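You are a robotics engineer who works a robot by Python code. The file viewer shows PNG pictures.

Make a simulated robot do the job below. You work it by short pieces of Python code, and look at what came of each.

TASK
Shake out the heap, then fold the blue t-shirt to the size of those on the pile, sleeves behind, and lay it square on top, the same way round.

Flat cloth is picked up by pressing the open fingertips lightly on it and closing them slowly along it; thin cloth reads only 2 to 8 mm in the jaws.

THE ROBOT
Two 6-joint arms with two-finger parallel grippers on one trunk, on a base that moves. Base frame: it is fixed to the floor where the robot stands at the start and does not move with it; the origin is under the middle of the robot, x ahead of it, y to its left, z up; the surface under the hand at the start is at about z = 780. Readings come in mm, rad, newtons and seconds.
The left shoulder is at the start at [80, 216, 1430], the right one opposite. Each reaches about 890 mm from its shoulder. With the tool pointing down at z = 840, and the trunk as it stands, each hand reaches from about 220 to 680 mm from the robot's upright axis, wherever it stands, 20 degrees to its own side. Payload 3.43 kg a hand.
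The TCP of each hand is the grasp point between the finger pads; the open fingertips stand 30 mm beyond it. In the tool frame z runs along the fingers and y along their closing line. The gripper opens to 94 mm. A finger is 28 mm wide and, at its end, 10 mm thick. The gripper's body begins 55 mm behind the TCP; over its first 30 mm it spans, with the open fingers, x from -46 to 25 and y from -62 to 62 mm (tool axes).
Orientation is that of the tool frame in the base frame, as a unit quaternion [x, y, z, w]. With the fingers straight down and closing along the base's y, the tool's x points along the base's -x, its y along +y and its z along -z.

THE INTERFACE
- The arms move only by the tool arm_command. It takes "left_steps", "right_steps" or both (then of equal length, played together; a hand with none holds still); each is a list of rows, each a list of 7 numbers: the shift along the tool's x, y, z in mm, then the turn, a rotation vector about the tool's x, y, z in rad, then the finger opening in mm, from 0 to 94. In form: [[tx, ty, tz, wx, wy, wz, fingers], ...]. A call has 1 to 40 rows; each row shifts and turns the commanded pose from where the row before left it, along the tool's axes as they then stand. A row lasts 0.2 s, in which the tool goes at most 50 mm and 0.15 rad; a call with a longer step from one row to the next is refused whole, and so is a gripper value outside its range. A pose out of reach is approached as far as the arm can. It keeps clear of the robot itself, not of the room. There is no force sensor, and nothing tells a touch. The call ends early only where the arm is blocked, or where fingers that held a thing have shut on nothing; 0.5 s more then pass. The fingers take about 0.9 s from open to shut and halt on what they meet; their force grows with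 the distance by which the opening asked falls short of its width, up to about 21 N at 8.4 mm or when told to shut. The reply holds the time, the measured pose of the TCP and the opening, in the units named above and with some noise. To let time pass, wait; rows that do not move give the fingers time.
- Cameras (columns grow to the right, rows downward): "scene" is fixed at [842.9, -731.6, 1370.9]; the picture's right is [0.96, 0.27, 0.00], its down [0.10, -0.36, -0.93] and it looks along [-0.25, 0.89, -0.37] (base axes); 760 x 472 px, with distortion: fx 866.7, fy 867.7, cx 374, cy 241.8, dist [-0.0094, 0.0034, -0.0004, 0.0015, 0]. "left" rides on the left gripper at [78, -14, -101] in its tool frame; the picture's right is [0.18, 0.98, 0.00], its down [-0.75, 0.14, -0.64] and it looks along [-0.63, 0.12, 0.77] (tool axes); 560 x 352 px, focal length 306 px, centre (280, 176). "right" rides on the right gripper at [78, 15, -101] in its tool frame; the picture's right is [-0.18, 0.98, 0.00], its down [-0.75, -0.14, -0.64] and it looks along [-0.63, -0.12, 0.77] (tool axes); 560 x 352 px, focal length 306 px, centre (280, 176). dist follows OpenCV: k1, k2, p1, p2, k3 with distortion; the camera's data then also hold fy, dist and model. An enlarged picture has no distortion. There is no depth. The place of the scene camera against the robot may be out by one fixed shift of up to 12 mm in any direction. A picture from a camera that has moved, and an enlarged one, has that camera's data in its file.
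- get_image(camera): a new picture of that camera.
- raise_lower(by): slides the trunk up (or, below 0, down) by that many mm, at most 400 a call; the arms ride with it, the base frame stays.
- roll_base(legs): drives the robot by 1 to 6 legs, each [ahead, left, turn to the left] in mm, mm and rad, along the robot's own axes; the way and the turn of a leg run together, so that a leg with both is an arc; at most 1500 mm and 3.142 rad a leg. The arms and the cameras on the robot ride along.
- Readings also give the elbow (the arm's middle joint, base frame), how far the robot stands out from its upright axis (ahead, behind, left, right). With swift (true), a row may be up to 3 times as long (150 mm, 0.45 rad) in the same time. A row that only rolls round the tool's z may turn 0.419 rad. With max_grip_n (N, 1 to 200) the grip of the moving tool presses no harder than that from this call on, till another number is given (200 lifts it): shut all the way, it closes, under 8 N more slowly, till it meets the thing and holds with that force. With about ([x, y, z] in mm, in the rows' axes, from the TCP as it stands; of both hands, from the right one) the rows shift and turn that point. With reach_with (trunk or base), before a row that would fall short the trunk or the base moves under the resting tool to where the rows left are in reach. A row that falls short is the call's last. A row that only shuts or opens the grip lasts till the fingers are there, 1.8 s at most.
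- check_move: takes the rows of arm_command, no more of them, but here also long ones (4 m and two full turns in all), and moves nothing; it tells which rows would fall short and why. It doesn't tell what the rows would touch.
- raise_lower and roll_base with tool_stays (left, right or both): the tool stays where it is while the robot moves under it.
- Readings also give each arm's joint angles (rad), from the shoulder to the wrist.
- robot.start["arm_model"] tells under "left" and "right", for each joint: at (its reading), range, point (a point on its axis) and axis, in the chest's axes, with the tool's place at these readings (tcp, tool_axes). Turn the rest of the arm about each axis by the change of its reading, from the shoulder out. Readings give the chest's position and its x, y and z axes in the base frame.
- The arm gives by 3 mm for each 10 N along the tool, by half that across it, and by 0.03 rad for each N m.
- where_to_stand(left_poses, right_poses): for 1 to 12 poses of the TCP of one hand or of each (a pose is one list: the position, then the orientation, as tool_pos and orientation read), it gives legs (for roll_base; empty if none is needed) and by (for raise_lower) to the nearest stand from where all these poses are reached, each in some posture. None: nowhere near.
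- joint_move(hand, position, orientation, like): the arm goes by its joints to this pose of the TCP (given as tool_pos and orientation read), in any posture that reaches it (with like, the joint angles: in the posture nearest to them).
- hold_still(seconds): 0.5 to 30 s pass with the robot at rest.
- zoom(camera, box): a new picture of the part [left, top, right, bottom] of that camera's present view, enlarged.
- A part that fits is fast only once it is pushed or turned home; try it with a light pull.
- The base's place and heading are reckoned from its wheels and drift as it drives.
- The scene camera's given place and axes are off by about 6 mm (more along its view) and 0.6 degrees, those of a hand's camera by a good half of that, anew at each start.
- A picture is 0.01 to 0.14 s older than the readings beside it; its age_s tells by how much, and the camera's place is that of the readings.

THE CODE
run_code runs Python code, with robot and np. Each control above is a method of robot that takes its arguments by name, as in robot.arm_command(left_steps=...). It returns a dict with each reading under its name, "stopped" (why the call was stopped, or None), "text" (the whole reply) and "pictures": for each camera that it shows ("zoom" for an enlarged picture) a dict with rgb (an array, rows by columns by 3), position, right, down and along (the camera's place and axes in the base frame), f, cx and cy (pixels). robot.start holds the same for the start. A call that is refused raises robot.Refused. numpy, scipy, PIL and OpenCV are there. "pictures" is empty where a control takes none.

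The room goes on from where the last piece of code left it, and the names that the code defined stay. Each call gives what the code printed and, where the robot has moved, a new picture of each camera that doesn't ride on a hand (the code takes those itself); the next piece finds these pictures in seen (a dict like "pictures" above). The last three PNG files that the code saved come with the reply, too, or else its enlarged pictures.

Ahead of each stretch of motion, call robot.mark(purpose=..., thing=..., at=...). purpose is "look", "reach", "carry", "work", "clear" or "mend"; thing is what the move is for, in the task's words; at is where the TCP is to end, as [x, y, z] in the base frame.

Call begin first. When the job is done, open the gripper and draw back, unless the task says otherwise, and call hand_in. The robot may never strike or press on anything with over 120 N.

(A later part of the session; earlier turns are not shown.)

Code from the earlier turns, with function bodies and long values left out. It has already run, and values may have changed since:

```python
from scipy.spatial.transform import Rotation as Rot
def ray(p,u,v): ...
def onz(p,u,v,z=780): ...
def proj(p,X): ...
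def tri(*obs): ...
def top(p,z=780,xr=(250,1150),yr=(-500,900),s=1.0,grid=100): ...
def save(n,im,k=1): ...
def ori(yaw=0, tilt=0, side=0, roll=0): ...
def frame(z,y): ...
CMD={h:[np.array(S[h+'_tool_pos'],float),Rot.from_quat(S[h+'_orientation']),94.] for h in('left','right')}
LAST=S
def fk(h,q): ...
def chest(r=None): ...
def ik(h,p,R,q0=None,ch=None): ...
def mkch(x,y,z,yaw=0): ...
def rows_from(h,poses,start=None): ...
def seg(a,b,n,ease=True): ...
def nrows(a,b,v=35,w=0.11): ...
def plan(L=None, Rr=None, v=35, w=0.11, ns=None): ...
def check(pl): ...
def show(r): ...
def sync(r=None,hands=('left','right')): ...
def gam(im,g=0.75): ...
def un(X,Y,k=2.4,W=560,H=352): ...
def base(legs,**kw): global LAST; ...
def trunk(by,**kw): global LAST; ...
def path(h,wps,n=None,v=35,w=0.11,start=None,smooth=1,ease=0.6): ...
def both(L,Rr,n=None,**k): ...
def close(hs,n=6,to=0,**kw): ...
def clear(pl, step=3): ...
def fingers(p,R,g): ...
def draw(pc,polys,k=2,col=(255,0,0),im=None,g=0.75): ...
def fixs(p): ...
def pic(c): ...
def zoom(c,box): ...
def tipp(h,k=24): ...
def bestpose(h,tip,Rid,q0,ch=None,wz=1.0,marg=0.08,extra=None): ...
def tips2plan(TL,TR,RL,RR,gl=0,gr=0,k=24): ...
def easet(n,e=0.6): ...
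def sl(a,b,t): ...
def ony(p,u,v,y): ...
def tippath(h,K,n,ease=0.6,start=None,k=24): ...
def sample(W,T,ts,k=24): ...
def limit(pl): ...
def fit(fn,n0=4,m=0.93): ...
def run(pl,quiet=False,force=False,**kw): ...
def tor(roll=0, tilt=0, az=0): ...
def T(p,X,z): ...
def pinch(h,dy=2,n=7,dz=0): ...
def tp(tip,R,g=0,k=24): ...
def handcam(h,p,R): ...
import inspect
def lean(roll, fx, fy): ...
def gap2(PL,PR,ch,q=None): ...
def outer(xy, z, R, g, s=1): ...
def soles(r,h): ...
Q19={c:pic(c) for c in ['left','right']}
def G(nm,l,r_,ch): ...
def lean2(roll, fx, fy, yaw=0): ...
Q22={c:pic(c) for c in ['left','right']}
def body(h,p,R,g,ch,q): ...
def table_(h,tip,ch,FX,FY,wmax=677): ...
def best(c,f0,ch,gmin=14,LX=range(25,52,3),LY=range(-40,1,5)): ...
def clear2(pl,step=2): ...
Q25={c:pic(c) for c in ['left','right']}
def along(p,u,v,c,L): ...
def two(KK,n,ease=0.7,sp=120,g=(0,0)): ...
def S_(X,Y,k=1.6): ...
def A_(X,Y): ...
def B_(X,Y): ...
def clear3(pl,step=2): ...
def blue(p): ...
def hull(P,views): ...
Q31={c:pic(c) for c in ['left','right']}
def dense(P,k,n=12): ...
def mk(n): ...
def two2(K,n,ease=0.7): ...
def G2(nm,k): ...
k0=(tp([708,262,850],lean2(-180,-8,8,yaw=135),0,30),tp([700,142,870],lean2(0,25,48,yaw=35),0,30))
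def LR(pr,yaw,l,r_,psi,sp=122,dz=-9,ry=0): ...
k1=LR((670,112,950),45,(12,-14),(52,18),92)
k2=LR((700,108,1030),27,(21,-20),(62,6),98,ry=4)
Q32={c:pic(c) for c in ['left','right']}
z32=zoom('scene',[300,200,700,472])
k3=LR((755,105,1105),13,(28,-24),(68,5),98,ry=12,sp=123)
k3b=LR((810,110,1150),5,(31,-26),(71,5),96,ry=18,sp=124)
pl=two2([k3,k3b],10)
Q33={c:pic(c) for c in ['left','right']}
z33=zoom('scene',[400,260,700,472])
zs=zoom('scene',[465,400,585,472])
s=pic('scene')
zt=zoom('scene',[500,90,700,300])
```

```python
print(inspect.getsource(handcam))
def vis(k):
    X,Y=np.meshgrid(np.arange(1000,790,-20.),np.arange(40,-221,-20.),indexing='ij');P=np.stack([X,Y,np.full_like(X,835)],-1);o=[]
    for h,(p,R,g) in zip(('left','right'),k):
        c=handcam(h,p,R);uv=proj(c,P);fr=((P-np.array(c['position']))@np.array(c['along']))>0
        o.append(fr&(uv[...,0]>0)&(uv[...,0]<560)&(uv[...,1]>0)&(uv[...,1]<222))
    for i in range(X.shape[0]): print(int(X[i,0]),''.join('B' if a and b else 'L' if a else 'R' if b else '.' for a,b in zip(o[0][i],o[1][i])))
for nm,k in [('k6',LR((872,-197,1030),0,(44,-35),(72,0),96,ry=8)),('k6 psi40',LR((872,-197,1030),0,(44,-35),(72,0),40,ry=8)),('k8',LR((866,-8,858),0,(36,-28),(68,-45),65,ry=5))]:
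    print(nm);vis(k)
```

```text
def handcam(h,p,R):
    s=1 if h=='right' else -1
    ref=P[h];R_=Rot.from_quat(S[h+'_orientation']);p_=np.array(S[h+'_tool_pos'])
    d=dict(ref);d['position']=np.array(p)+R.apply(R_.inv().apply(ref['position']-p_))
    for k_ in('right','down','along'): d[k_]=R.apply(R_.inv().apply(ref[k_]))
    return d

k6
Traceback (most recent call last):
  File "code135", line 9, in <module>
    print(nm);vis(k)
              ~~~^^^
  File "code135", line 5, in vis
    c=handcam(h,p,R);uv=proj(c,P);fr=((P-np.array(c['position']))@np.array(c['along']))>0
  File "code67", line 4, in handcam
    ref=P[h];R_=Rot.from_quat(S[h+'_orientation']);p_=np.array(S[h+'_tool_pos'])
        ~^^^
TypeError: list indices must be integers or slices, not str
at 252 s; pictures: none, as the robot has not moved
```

```python
def handcam(h,p,R):
    S0=robot.start;ref=Q33[h];R_=Rot.from_quat(LASTQ[h][1]);p_=np.array(LASTQ[h][0])
    d=dict(ref);d['position']=np.array(p)+R.apply(R_.inv().apply(np.array(ref['position'])-p_))
    for k_ in('right','down','along'): d[k_]=R.apply(R_.inv().apply(np.array(ref[k_])))
    return d
LASTQ={h:(LAST[h+'_tool_pos'],LAST[h+'_orientation']) for h in CMD}
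for nm,k in [('k6',LR((872,-197,1030),0,(44,-35),(72,0),96,ry=8)),('k6 psi40',LR((872,-197,1030),0,(44,-35),(72,0),40,ry=8)),('k7',LR((868,-100,940),0,(37,-30),(70,-25),50,ry=5)),('k8',LR((866,-8,858),0,(36,-28),(68,-45),65,ry=5))]:
    print(nm,'columns y=40..-220');vis(k)
```

```text
k6 columns y=40..-220
1000 ..............
980 ..............
960 ..............
940 ..............
920 ..............
900 ..............
880 ..............
860 ..............
840 ..............
820 ..............
800 ..............
k6 psi40 columns y=40..-220
1000 ...........LLL
980 ...........LLL
960 ...........LLL
940 ............LL
920 ............LL
900 .............L
880 ..............
860 ..............
840 ..............
820 ..............
800 ..............
k7 columns y=40..-220
1000 RRR...LLLLLLLL
980 RR....LLLLLLLL
960 R....LLLLLLLLL
940 R...LLLLLLLLLL
920 .....LLLLLLLLL
900 ......LLLLLLLL
880 .......LLLLLL.
860 ........LL....
840 ..............
820 ..............
800 ..............
k8 columns y=40..-220
1000 BBBBBBBBLLLLL.
980 BBBBBBBBLLL...
960 BBBBBBBLL.....
940 BBBBBBB.......
920 BBBBBBR.......
900 BBBBRRR.......
880 RRRRRR........
860 RRRRRR........
840 RRRRRR........
820 RRRRRR........
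800 RRRRR.........
at 252 s; pictures: none, as the robot has not moved
```

```python
k4=LR((850,95,1185),1,(33,-26),(72,5),96,ry=20,sp=124,dz=-5)
k4b=LR((866,68,1220),0,(34,-27),(73,5),96,ry=18,sp=124,dz=-2)
G2('k4b',k4b)
pl=two2([k4,k4b],8);print(limit(pl));clear2(pl)
robot.mark(purpose='carry',thing='blue t-shirt',at=list(map(float,pl['left'][-1][0].round())))
r=run(pl)
Q34={c:pic(c) for c in ['left','right','scene']}
save('ql',gam(Q34['left']['rgb'],0.65)[::-1,::-1].copy(),2.0)
z34=zoom('scene',[500,370,660,472]);save('zs',gam(z34['rgb'],0.7),1.6)
```

```text
k4b      gap  33 xmax  991 zminL 1148 zminR 1001 yminR -222 err 0.0 0.0 wd 578 408 [-0.17  1.    0.    1.35  0.28 -1.65 -1.02] [-0.43  0.45  0.    2.09 -0.09 -1.26  0.14]
0.3797419710582011
gaps [32. 32. 32. 32. 33.] xmax 1005 ymin -222 err 0.0 0.0 wdL 578
t 254.4 stopped: None
left [972.9, 80.2, 1239.9] err [-0.3  0.9 -0.3] 0.009 grip 3.2 q [-0.171, 0.995, 0.0, 1.356, 0.278, -1.648, -1.012]
right [840.3, 58.8, 1229.5] err [1.3 0.4 0.8] 0.006 grip 7.4 q [-0.431, 0.452, 0.0, 2.082, -0.089, -1.267, 0.145]
base [209.3, 39.0, -0.002] chest [209.7, 41.8, 1360.3]
at 255 s; pictures: scene, ql.png, zs.png
```

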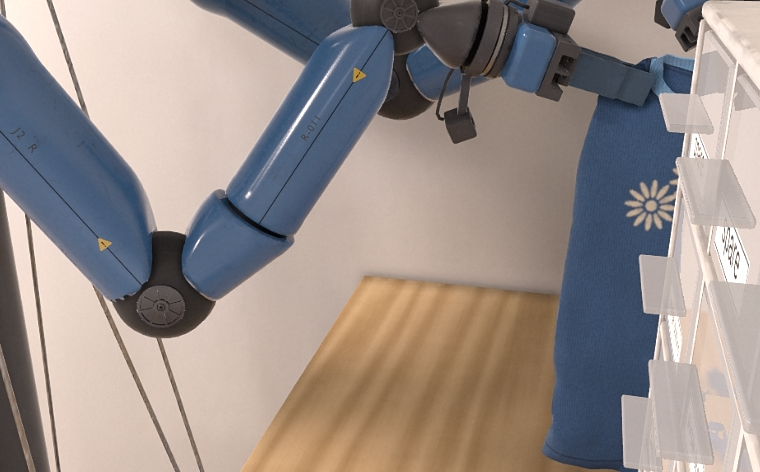

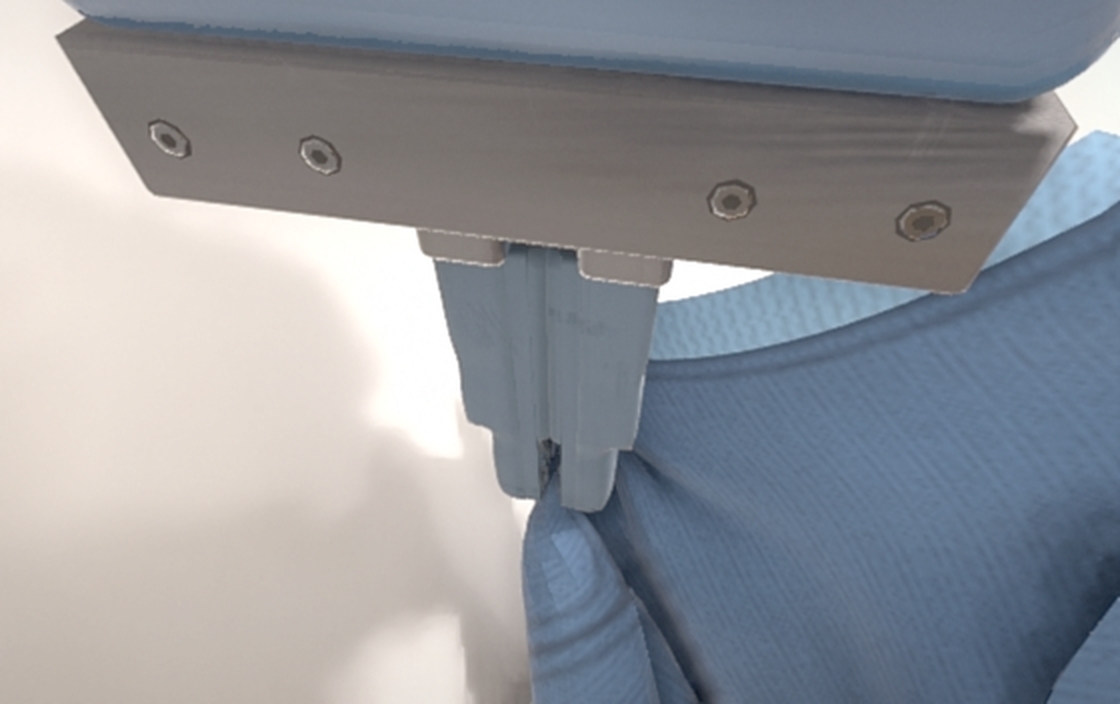

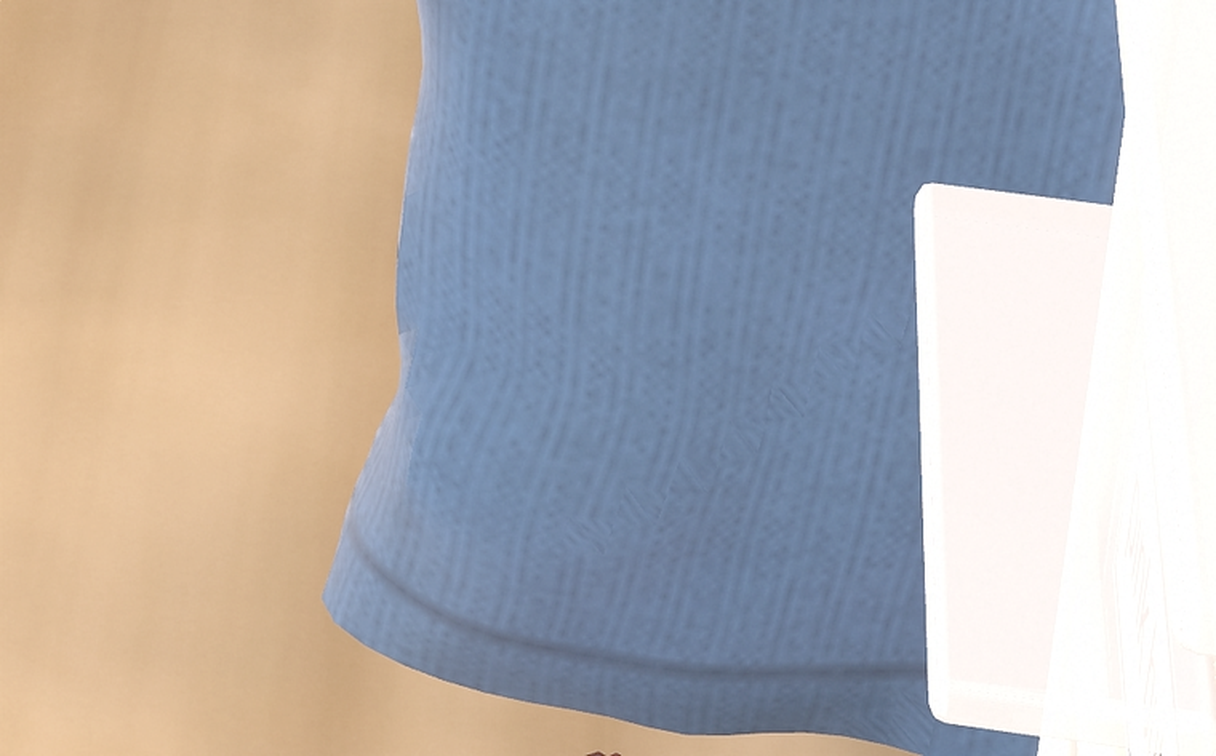

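```python
for X,Y in [(322,598),(480,690),(700,735),(860,738),(925,754),(398,290),(420,10)]:
    print((X,Y),[ony(z34,X/1.6,Y/1.6,y).round() for y in (55,70,90)])
s=Q34['scene']
for uv in [(598,95),(581,150),(570,220),(561,290),(651,205),(655,58)]: print(uv,[ony(s,*uv,y).round() for y in (55,70)])
print('red tip',onz(z34,603/1.6,751/1.6,833).round())
```

```text
(322, 598) [array([804.,  55., 831.]), array([803.,  70., 821.]), array([802.,  90., 807.])]
(480, 690) [array([827.,  55., 820.]), array([826.,  70., 809.]), array([826.,  90., 795.])]
(700, 735) [array([857.,  55., 819.]), array([858.,  70., 808.]), array([858.,  90., 794.])]
(860, 738) [array([879.,  55., 822.]), array([879.,  70., 812.]), array([880.,  90., 798.])]
(925, 754) [array([888.,  55., 822.]), array([888.,  70., 811.]), array([890.,  90., 797.])]
(398, 290) [array([810.,  55., 884.]), array([810.,  70., 874.]), array([809.,  90., 862.])]
(420, 10) [array([810.,  55., 928.]), array([809.,  70., 920.]), array([809.,  90., 908.])]
(598, 95) [array([ 826.,   55., 1210.]), array([ 826.,   70., 1207.])]
(581, 150) [array([ 816.,   55., 1159.]), array([ 815.,   70., 1155.])]
(570, 220) [array([ 812.,   55., 1091.]), array([ 811.,   70., 1086.])]
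(561, 290) [array([ 809.,   55., 1018.]), array([ 808.,   70., 1012.])]
(651, 205) [array([ 882.,   55., 1113.]), array([ 883.,   70., 1108.])]
(655, 58) [array([ 870.,   55., 1245.]), array([ 871.,   70., 1243.])]
red tip [844.  27. 833.]
at 255 s; pictures: none, as the robot has not moved
```

```python
for p,pts,k in [(Q31['left'],[(0,483),(275,248)],2.4),(Q19['right'],[(90,463),(465,310)],2.0),(Q25['right'],[(470,457),(820,270)],2.0),(Q22['right'],[(278,538),(403,390)],2.0)]:
    print([onz(p,*un(X,Y,k),780).round() for X,Y in pts])
KA=[LR((871,5,1221),0,(35,-27),(73,5),96,ry=14,sp=124,dz=-2),
    LR((872,-52,1219),0,(36,-28),(73,5),96,ry=11,sp=124,dz=-2),
    LR((873,-108,1152),0,(39,-31),(73,3),96,ry=9,sp=124,dz=-2),
    LR((874,-160,1093),0,(43,-34),(74,2),96,ry=8,sp=124,dz=-2),
    LR((875,-196,1047),0,(46,-36),(75,0),96,ry=8,sp=124,dz=-2)]
KB=[LR((875,-183,1015),0,(45,-36),(75,-6),94,ry=8,sp=124,dz=-2),
    LR((873,-100,942),0,(39,-31),(71,-25),85,ry=5,sp=124,dz=-2),
    LR((872,-38,888),0,(37,-29),(69,-42),72,ry=3,sp=124,dz=0)]
for i,k in enumerate(KA+KB): G2(str(i),k)
pl=two2(KA+KB,36,0.5);print(limit(pl));clear2(pl,3);check(pl)
```

```text
[array([1012.,  295.,  780.]), array([1013.,  126.,  780.])]
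[array([1009.,  562.,  780.]), array([1009.,  224.,  780.])]
[array([1011.,  139.,  780.]), array([1024., -239.,  780.])]
[array([1004.,  555.,  780.]), array([1011.,  274.,  780.])]
0        gap  31 xmax  994 zminL 1160 zminR  996 yminR -222 err 0.0 0.0 wd 594 391 [-0.28  1.04  0.    1.26  0.2  -1.56 -0.96] [-0.32  0.42  0.    2.15 -0.04 -1.29  0.12]
1        gap  29 xmax  993 zminL 1171 zminR  991 yminR -222 err 0.0 0.0 wd 609 378 [-0.37  1.07  0.    1.16  0.14 -1.47 -0.89] [-0.2   0.39  0.    2.19  0.02 -1.3   0.08]
2        gap  23 xmax  989 zminL 1144 zminR  968 yminR -222 err 0.0 0.0 wd 624 390 [-0.45  0.99  0.    1.07  0.09 -1.22 -0.81] [-0.08  0.23  0.    2.15  0.1  -1.11 -0.02]
3        gap  16 xmax  982 zminL 1091 zminR  957 yminR -242 err 0.0 0.0 wd 647 415 [-0.53  0.97  0.    0.88  0.01 -0.92 -0.7 ] [ 0.05  0.12  0.    2.06  0.25 -0.91 -0.17]
4        gap  11 xmax  978 zminL 1036 zminR  954 yminR -277 err 0.0 0.0 wd 673 444 [-0.58  1.02  0.    0.58 -0.1  -0.63 -0.56] [ 0.14  0.07  0.    1.95  0.4  -0.77 -0.37]
5        gap  14 xmax  979 zminL 1007 zminR  941 yminR -262 err 0.0 0.0 wd 676 461 [-0.56  1.01  0.    0.52 -0.05 -0.57 -0.64] [ 0.09  0.04  0.    1.89  0.33 -0.65 -0.43]
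6        gap  26 xmax  989 zminL  957 zminR  878 yminR -222 err 0.0 0.0 wd 672 509 [-0.44  0.89  0.    0.59  0.16 -0.65 -1.1 ] [-0.24  0.04  0.    1.68 -0.57 -0.54  0.14]
7        gap  29 xmax  992 zminL  907 zminR  831 yminR -222 err 0.0 0.0 wd 675 576 [-0.34  0.84  0.    0.54  0.28 -0.62 -1.53] [-0.47  0.15  0.    1.36 -1.22 -0.68  0.56]
0.4225835880293728
gaps [33. 32. 30. 28. 24. 19. 14. 13. 19. 25. 27. 28. 29.] xmax 1011 ymin -265 err 0.0 0.0 wdL 675
36 rows; every row is in reach
at 256 s; pictures: scene
```

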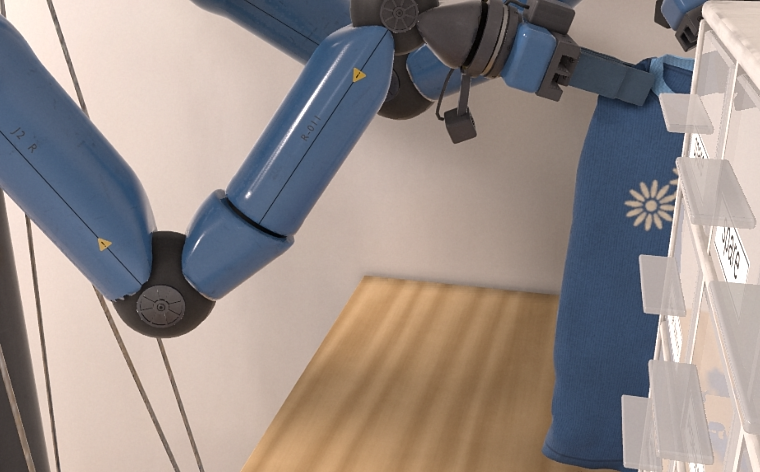

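```python
KA[0]=LR((867,5,1221),0,(35,-27),(73,5),96,ry=14,sp=124,dz=-2)
KA[1]=LR((869,-48,1219),0,(36,-28),(73,5),96,ry=11,sp=124,dz=-2)
pl=two2(KA[:2],10);print(limit(pl));clear2(pl,3)
robot.mark(purpose='carry',thing='blue t-shirt onto the pile',at=list(map(float,pl['left'][-1][0].round())))
r=run(pl)
z35=zoom('scene',[520,330,700,472]);save('zs',gam(z35['rgb'],0.7),1.6)
```

```text
0.32306130242279446
gaps [33. 32. 30. 29. 29.] xmax 1008 ymin -222 err 0.0 0.0 wdL 605
t 259.0 stopped: None
left [975.6, -36.9, 1239.8] err [ 0.2 -0.3  1.4] 0.003 grip 3.2 q [-0.361, 1.059, 0.0, 1.19, 0.148, -1.487, -0.895]
right [842.1, -54.0, 1229.0] err [1.1 0.2 1.3] 0.004 grip 7.4 q [-0.213, 0.387, 0.0, 2.199, 0.012, -1.312, 0.087]
base [209.3, 39.0, -0.002] chest [209.9, 41.6, 1360.3]
at 259 s; pictures: scene, zs.png
```

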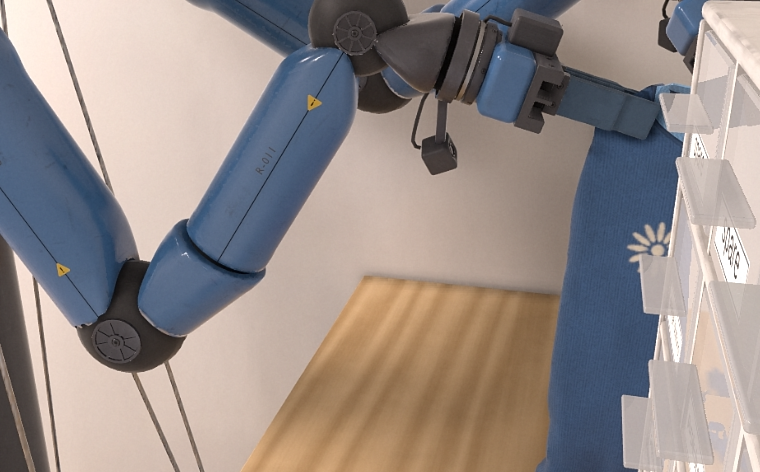

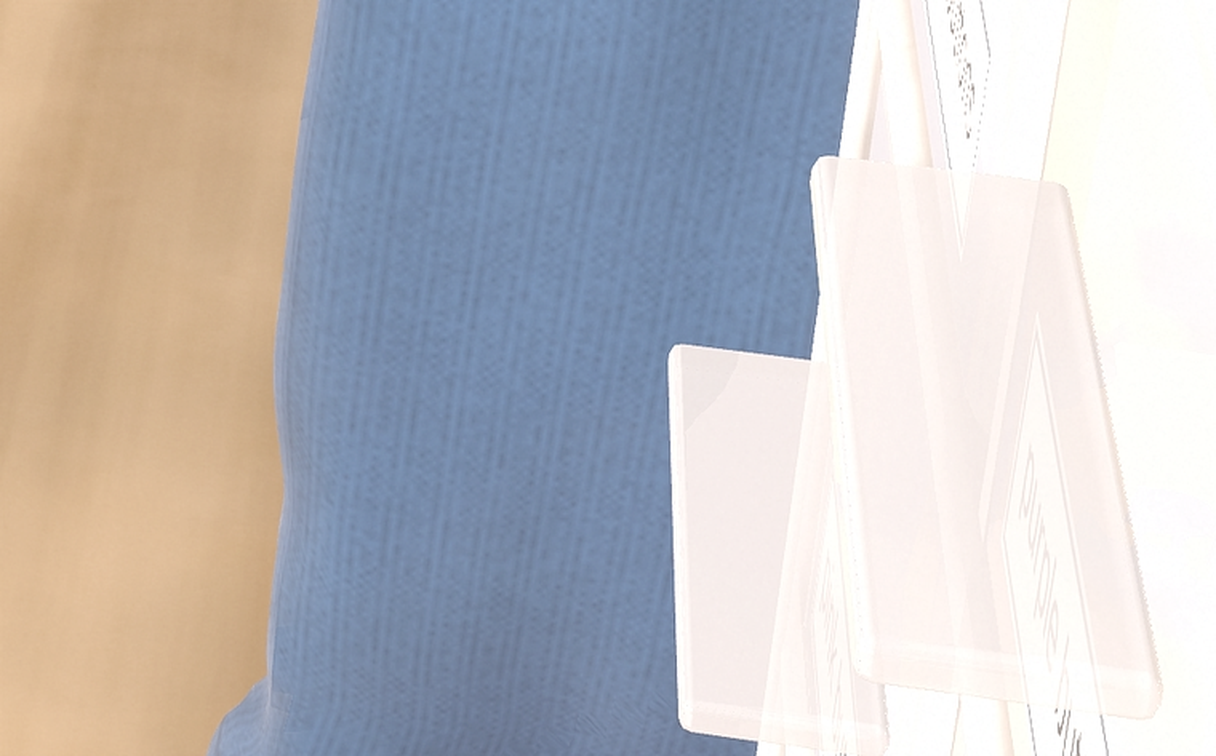

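```python
KA2=[LR((870,-62,1212),0,(36,-28),(73,5),96,ry=11,sp=124,dz=-2),
    LR((871,-110,1152),0,(39,-31),(73,3),96,ry=9,sp=124,dz=-2),
    LR((873,-161,1093),0,(43,-34),(74,2),96,ry=8,sp=124,dz=-2),
    LR((874,-195,1047),0,(46,-36),(75,0),96,ry=9,sp=124,dz=-2)]
pl=two2(KA2,13,0.6);print(limit(pl));clear2(pl,3)
robot.mark(purpose='work',thing='fold the blue t-shirt onto the pile',at=list(map(float,pl['left'][-1][0].round())))
r=run(pl)
Q36={c:pic(c) for c in ['left','right']}
save('ql',gam(Q36['left']['rgb'],0.65)[::-1,::-1].copy(),1.8)
save('qr',gam(Q36['right']['rgb'],0.65)[::-1,::-1].copy(),1.8)
z36=zoom('scene',[500,330,700,472]);save('zs',gam(z36['rgb'],0.7),1.6)
```

```text
0.48499178450957603
gaps [29. 26. 20. 14. 12. 12.] xmax 1010 ymin -278 err 0.0 0.0 wdL 671
t 262.5 stopped: None
left [976.3, -183.8, 1064.2] err [-0.1 -1.   2.3] 0.005 grip 3.2 q [-0.581, 1.011, 0.0, 0.614, -0.082, -0.653, -0.571]
right [844.6, -199.1, 1056.7] err [-0.8  0.4  1.9] 0.008 grip 7.4 q [0.147, 0.073, 0.0, 1.962, 0.415, -0.789, -0.386]
base [209.3, 39.0, -0.002] chest [209.8, 41.4, 1360.3]
at 263 s; pictures: scene, ql.png, qr.png, zs.png
```

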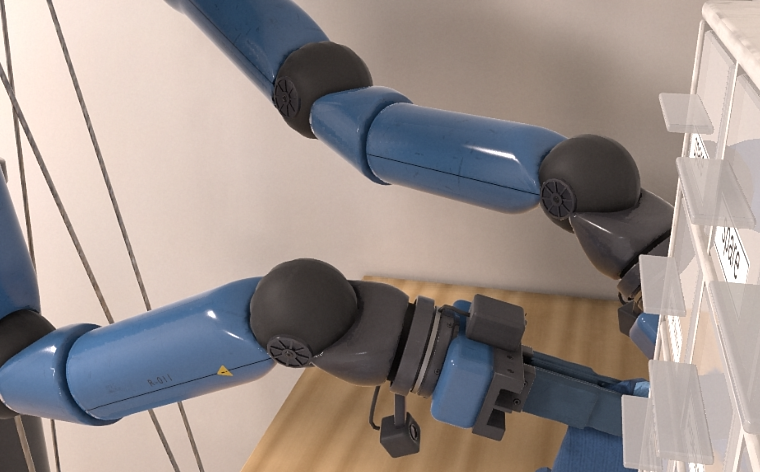

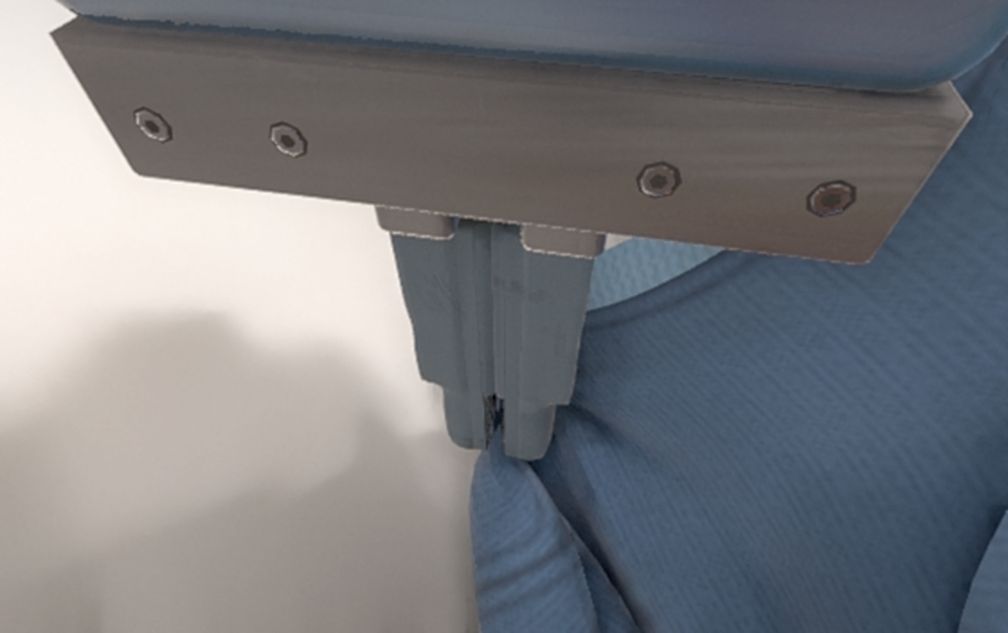

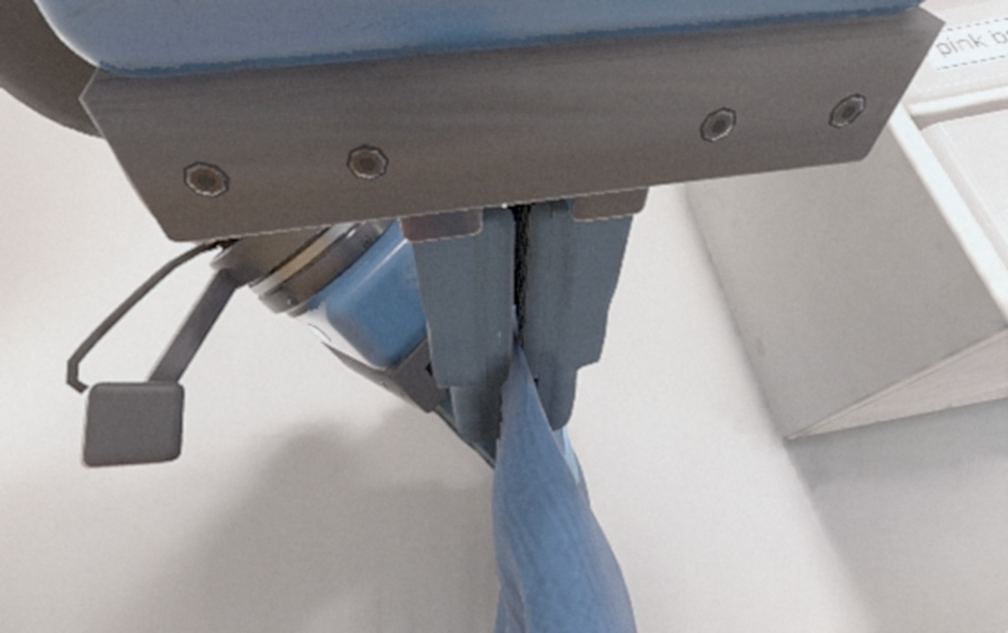

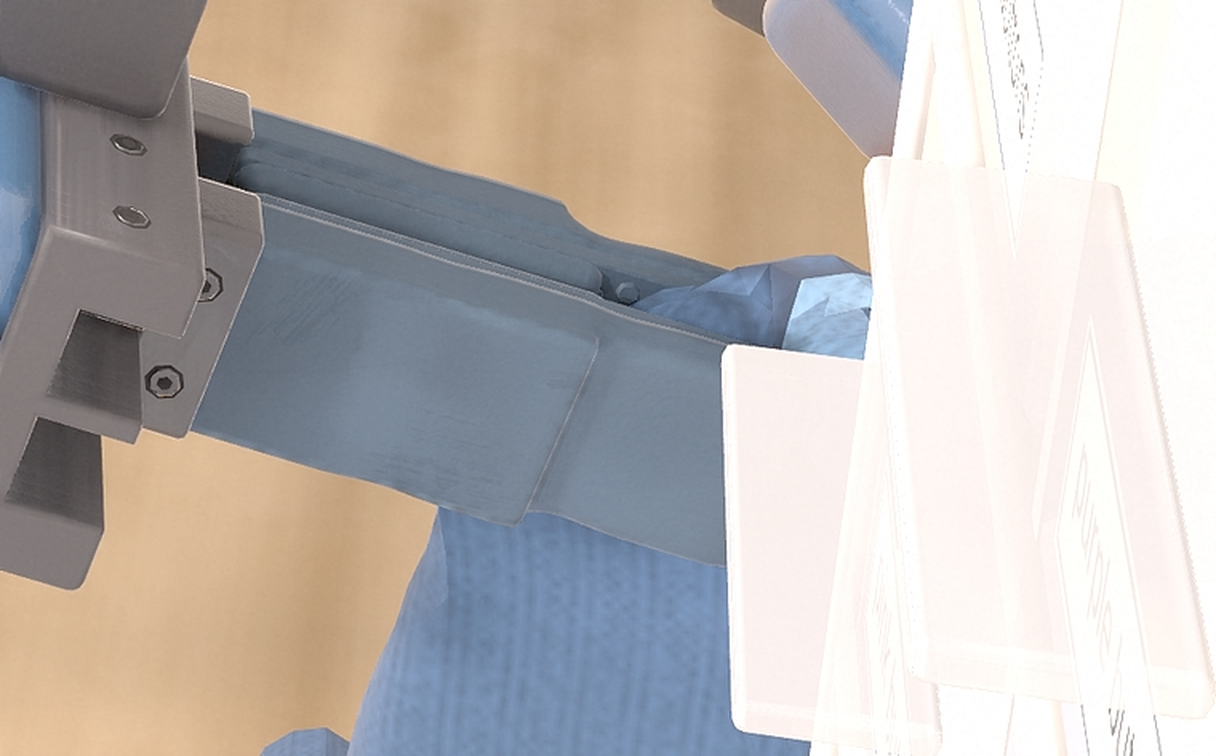

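```python
KB=[LR((874,-183,1015),0,(45,-36),(75,-6),94,ry=8,sp=124,dz=-2),
    LR((871,-105,950),0,(39,-31),(71,-25),85,ry=5,sp=124,dz=-2),
    LR((868,-42,902),0,(36,-29),(69,-42),70,ry=3,sp=124,dz=0)]
pl=two2(KB,13,0.6);print(limit(pl));clear2(pl,3)
robot.mark(purpose='work',thing='fold the blue t-shirt onto the pile',at=list(map(float,pl['left'][-1][0].round())))
r=run(pl)
Q37={c:pic(c) for c in ['left','right']}
save('ql',gam(Q37['left']['rgb'],0.65)[::-1,::-1].copy(),2.2)
save('qr',gam(Q37['right']['rgb'],0.65)[::-1,::-1].copy(),2.2)
z37=zoom('scene',[480,360,660,472]);save('zs',gam(z37['rgb'],0.7),1.6)
```

```text
0.5290381391823338
gaps [12. 16. 25. 28. 31. 31.] xmax 1010 ymin -274 err 0.0 0.0 wdL 673
t 266.0 stopped: None
left [974.3, -30.6, 924.3] err [-0.1 -0.4  1.1] 0.005 grip 3.1 q [-0.349, 0.808, 0.0, 0.667, 0.258, -0.717, -1.527]
right [838.9, -36.2, 912.4] err [-0.8  0.1  2.4] 0.005 grip 7.4 q [-0.464, 0.12, 0.0, 1.447, -1.15, -0.709, 0.48]
base [209.3, 39.0, -0.002] chest [209.8, 42.0, 1360.3]
at 267 s; pictures: scene, ql.png, qr.png, zs.png
```

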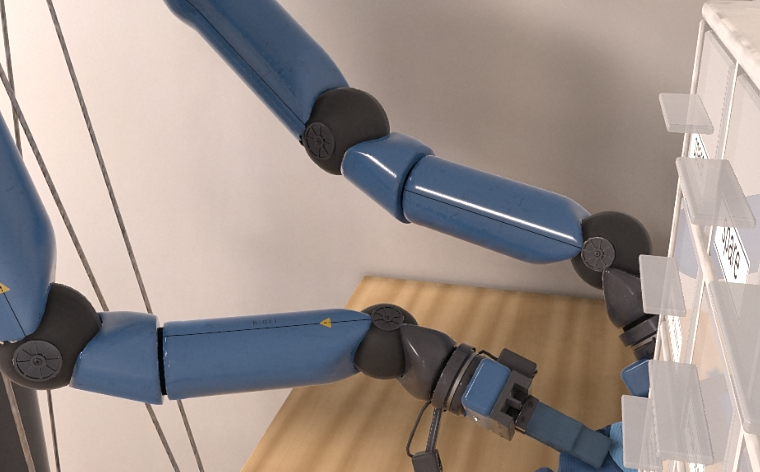

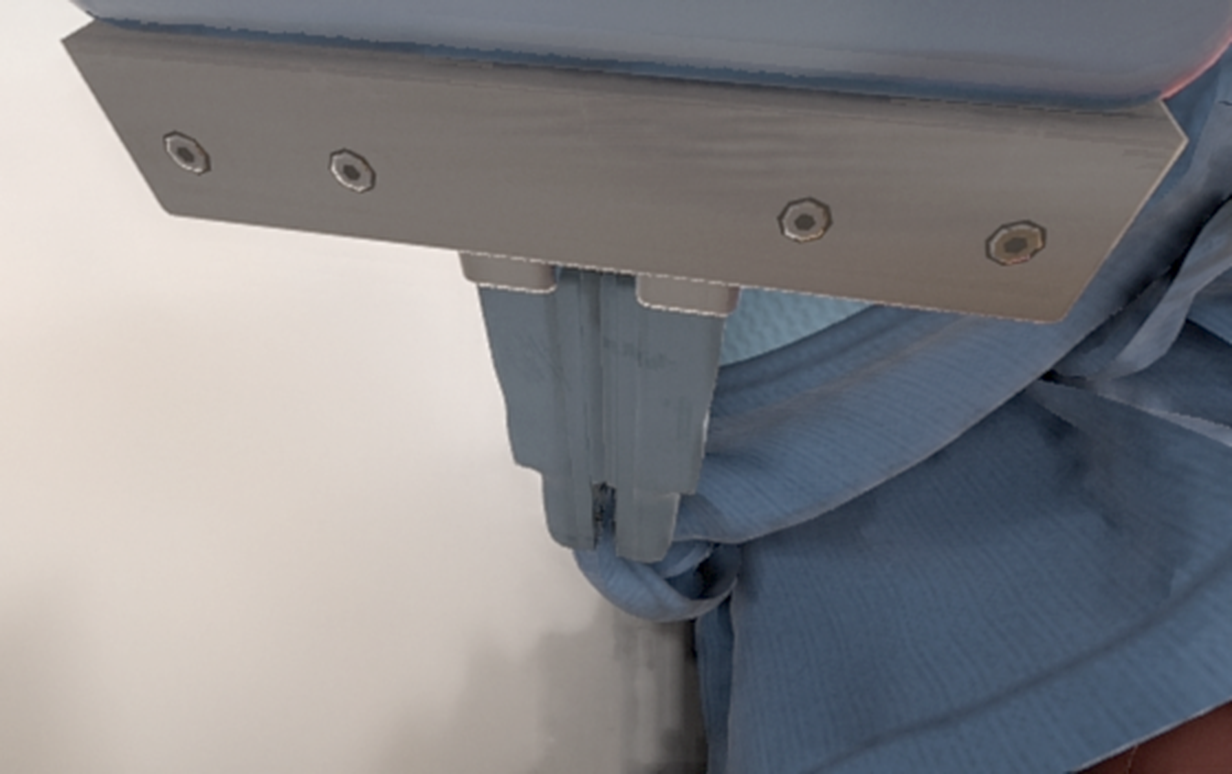

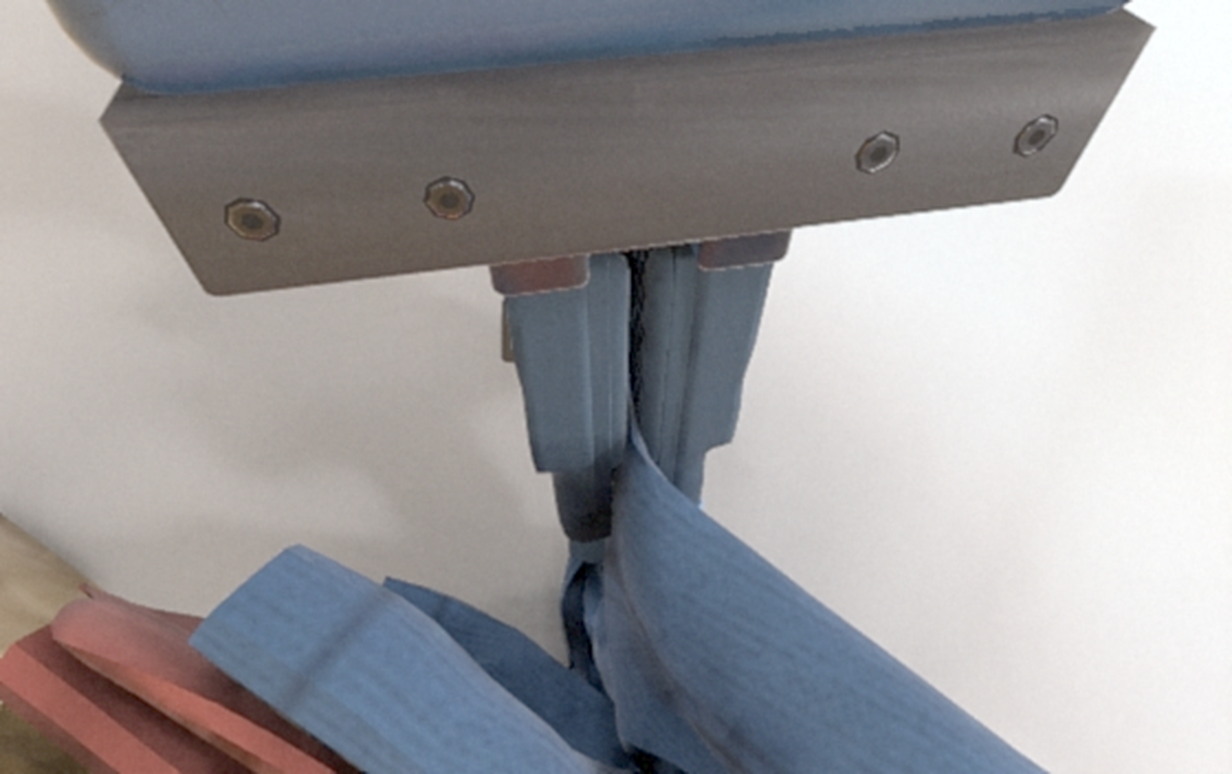

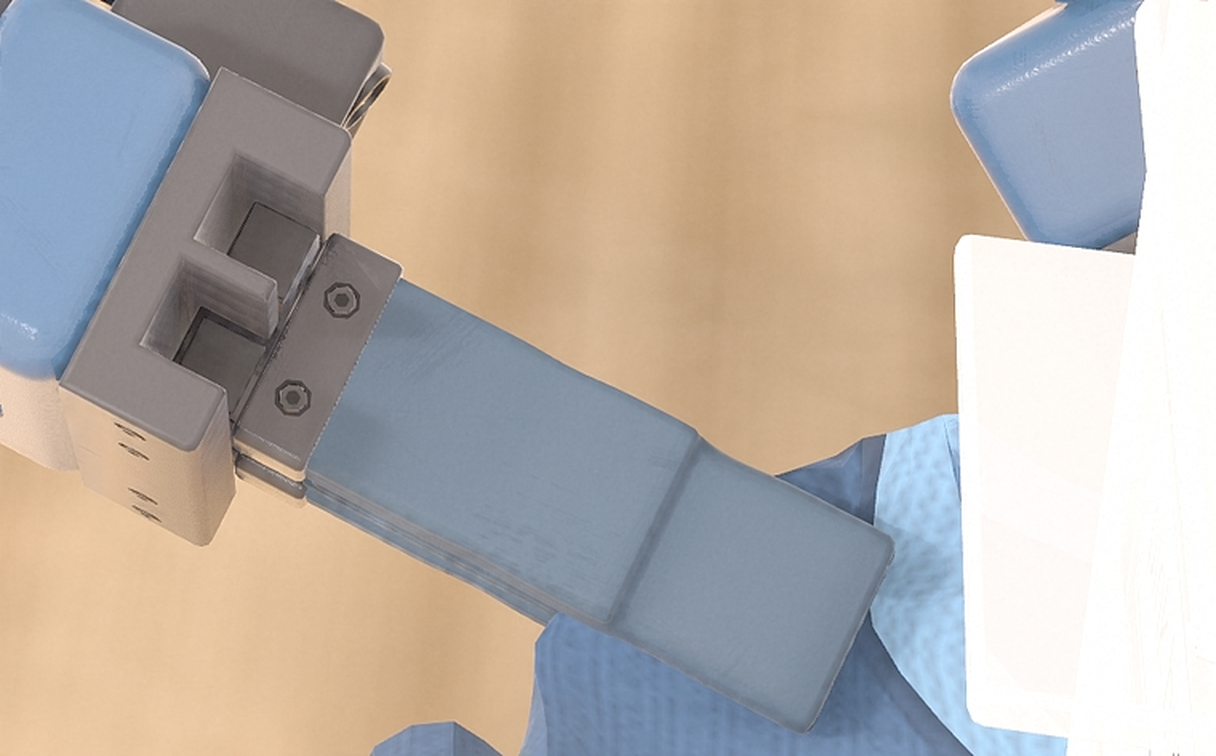

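```python
a,b=Q37['left'],Q37['right']
print('near hem loop',tri((b,*un(297,546,2.2)),(z37,430/1.6,722/1.6)))
print('loop lower corner',[ (onz(b,*un(190,640,2.2),z)).round() for z in (838,844)],[ony(b,*un(190,640,2.2),y).round() for y in (0,10,20)])
for nm,(X,Y) in [('hem edge',(1230,703)),('hem edge',(1065,772)),('far edge',(705,760)),('far edge',(697,630)),('flap inner',(1025,385)),('flap inner',(1230,440))]:
    print(nm,[onz(a,*un(X,Y,2.2),z).round() for z in (838,846)])
save('t',gam(top(a,842,(860,1040),(-120,60),5,10),0.55))
print(np.round(a['position']),np.round(b['position']))
```

```text
near hem loop (array([810.50421298, -15.12427055, 862.93205497]), [0.9652048843126315, 0.9652048843126602])
loop lower corner [array([843.,   4., 838.]), array([822.,  -5., 844.])] [array([833.,   0., 841.]), array([855.,  10., 834.]), array([876.,  20., 828.])]
hem edge [array([910.,  -5., 838.]), array([910.,   0., 846.])]
hem edge [array([937.,  -1., 838.]), array([936.,   4., 846.])]
far edge [array([1010.,  -25.,  838.]), array([1004.,  -18.,  846.])]
far edge [array([1014.,  -68.,  838.]), array([1008.,  -59.,  846.])]
flap inner [array([ 900., -112.,  838.]), array([ 902., -100.,  846.])]
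flap inner [array([877., -60., 838.]), array([880., -51., 846.])]
[924.  82. 966.] [717. -55. 875.]
at 267 s; pictures: t.png
```

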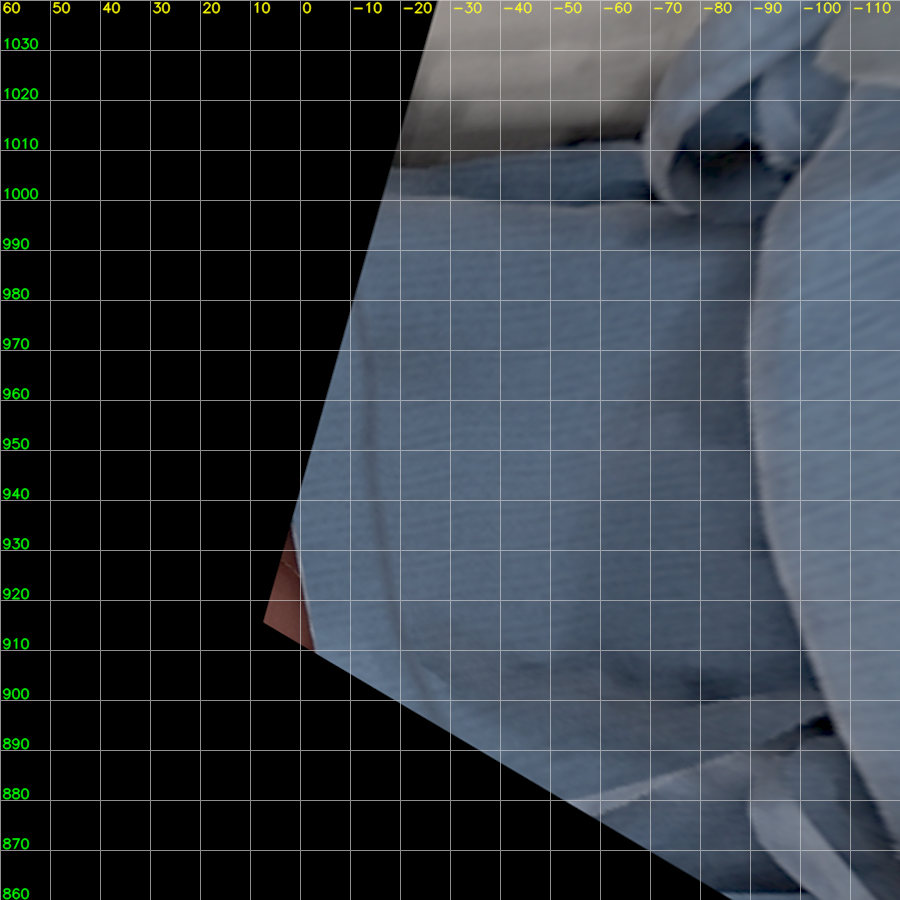

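```python
zl=zoom('left',[0,0,320,200]);save('zl',gam(zl['rgb'],0.5)[::-1,::-1].copy(),2.3)
zl2=zoom('left',[190,0,320,110]);save('zl2',gam(zl2['rgb'],0.45)[::-1,::-1].copy(),2.0)
zr=zoom('right',[240,0,480,130]);save('zr',gam(zr['rgb'],0.5)[::-1,::-1].copy(),2.2)
```

```text
at 267 s; pictures: zl.png, zl2.png, zr.png
```

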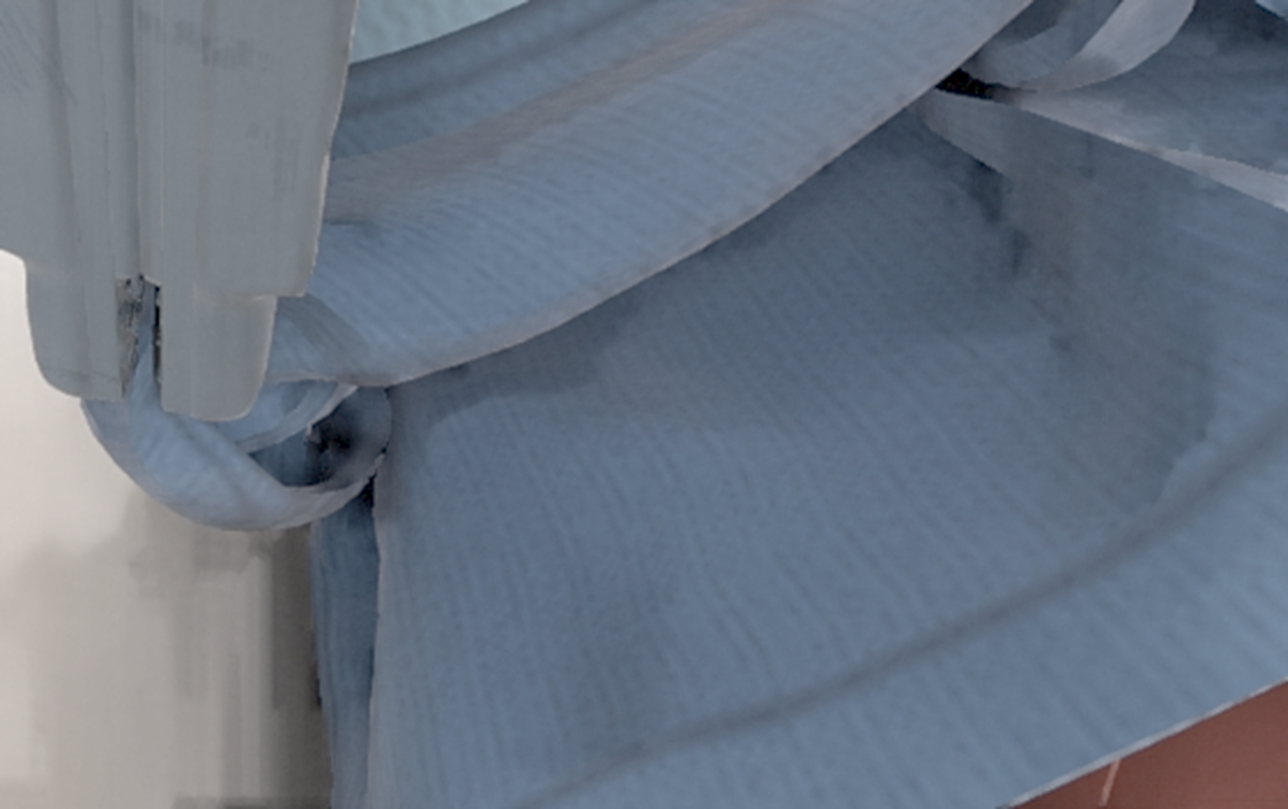

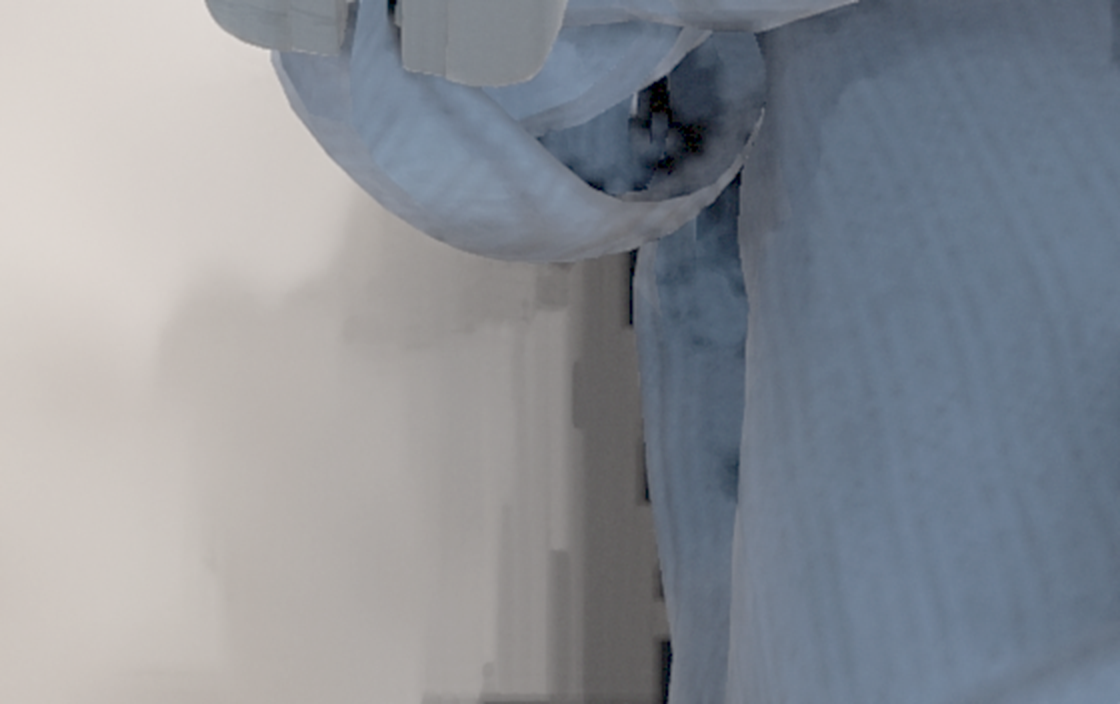

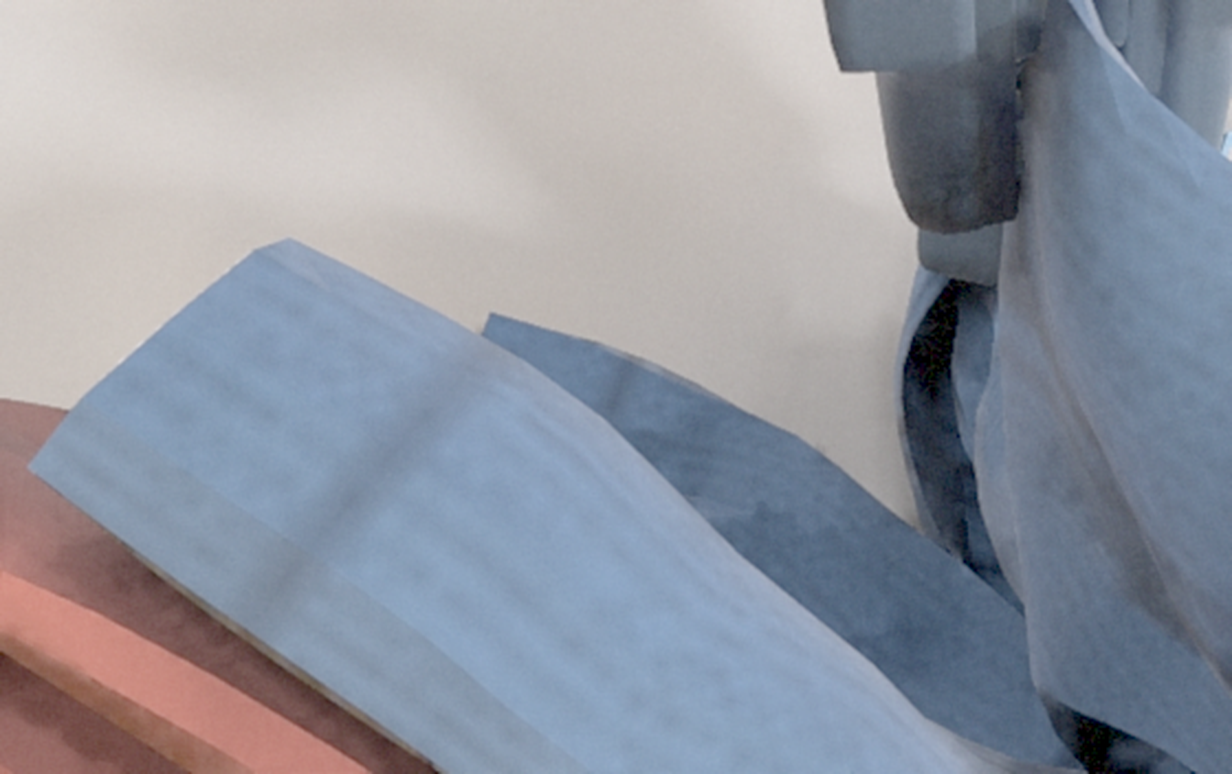

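```python
KC=[LR((866,-80,1000),0,(38,-30),(71,-20),85,ry=6,sp=124,dz=-1),
    LR((863,-65,1120),0,(36,-28),(73,0),100,ry=10,sp=124,dz=-2),
    LR((852,-25,1235),0,(33,-27),(73,5),115,ry=14,sp=124,dz=-2),
    LR((790,60,1245),3,(31,-24),(72,5),135,ry=20,sp=123,dz=-2),
    LR((715,140,1205),5,(30,-22),(70,5),148,ry=24,sp=122,dz=-2)]
KD=[LR((700,150,1172),5,(29,-22),(68,5),150,ry=24,sp=122,dz=-2),
    LR((680,95,1110),2,(26,-18),(62,12),150,ry=20,sp=122,dz=-2),
    LR((660,-10,1000),-2,(20,-12),(50,25),150,ry=10,sp=122,dz=-2),
    LR((640,-120,890),-5,(16,-10),(42,35),150,ry=0,sp=122,dz=-2),
    LR((630,-190,815),-6,(16,-10),(40,38),150,ry=0,sp=122,dz=-2)]
q0={'left':[0,0.2,0,1.6,0,-1.7,-0.5],'right':[0,0.2,0,1.5,0,-1.2,0]}
for i,k in enumerate(KC+KD): G2(str(i),k)
pl=two2(KC+KD,40,0.0);check(pl)
```

```text
0        gap  29 xmax  983 zminL 1018 zminR  936 yminR -222 err 0.0 0.0 wd 639 467 [-0.41  0.81  0.    0.95  0.14 -0.95 -1.09] [-0.27  0.05  0.    1.86 -0.42 -0.71  0.04]
1        gap  29 xmax  985 zminL 1119 zminR  961 yminR -222 err 0.0 0.0 wd 610 399 [-0.39  0.91  0.    1.16  0.13 -1.3  -0.82] [-0.2   0.16  0.    2.12 -0.02 -1.01  0.02]
2        gap  37 xmax  978 zminL 1169 zminR  993 yminR -222 err 0.0 0.0 wd 592 362 [-0.33  1.06  0.    1.27  0.18 -1.62 -0.58] [-0.25  0.4   0.    2.25  0.02 -1.37  0.08]
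3        gap  34 xmax  910 zminL 1127 zminR  991 yminR -222 err 0.0 0.0 wd 515 332 [-0.22  0.94  0.    1.66  0.21 -1.94 -0.25] [-0.44  0.39  0.    2.35 -0.01 -1.48  0.1 ]
4        gap  33 xmax  827 zminL 1053 zminR  972 yminR -222 err 27.3 0.0 wd 428 319 [-0.09  0.68  0.    2.01  0.27 -2.01 -0.07] [-0.71  0.27  0.    2.4  -0.16 -1.44  0.17]
5        gap  30 xmax  814 zminL 1032 zminR  964 yminR -222 err 21.3 0.0 wd 414 324 [-0.07  0.59  0.    2.06  0.29 -2.01 -0.05] [-0.76  0.19  0.    2.38 -0.2  -1.4   0.21]
6        gap  24 xmax  802 zminL 1015 zminR  950 yminR -222 err 4.3 0.0 wd 422 304 [-0.23  0.51  0.    2.04  0.17 -2.01 -0.07] [-0.69 -0.    0.    2.45 -0.17 -1.36  0.36]
7        gap  41 xmax  798 zminL 1004 zminR  956 yminR -248 err 0.0 0.0 wd 492 311 [-0.49  0.46  0.    1.76  0.02 -1.81 -0.02] [-0.36 -0.31  0.    2.43  0.11 -1.17  0.43]
8        gap  44 xmax  787 zminL  961 zminR  901 yminR -254 err 0.0 0.0 wd 591 378 [-0.69  0.54  0.    1.28 -0.02 -1.49  0.11] [ 0.17 -0.47  0.    2.2   0.6  -1.01  0.02]
9        gap  46 xmax  778 zminL  886 zminR  824 yminR -332 err 0.0 0.0 wd 662 455 [-0.8   0.72  0.    0.73 -0.05 -1.12  0.21] [ 0.55 -0.39  0.    1.91  0.88 -1.15 -0.42]
40 rows; left hand would fall short: row 19, 20, 21, 40 (row 19: joint 5 at its end (1 is at the shoulder); short by 26.0 mm and 0.052 rad; another posture of the arm reaches the last pose; with reach_with the robot looks for a place from which the rows are in reach)
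right hand would fall short: row 39, 40 (row 39: the arm would meet the robot's body; short by 27.0 mm and 0.017 rad; the last pose is in reach with the trunk moved by -200.0 mm; with reach_with the robot looks for a place from which the rows are in reach)
at 267 s; pictures: scene
```

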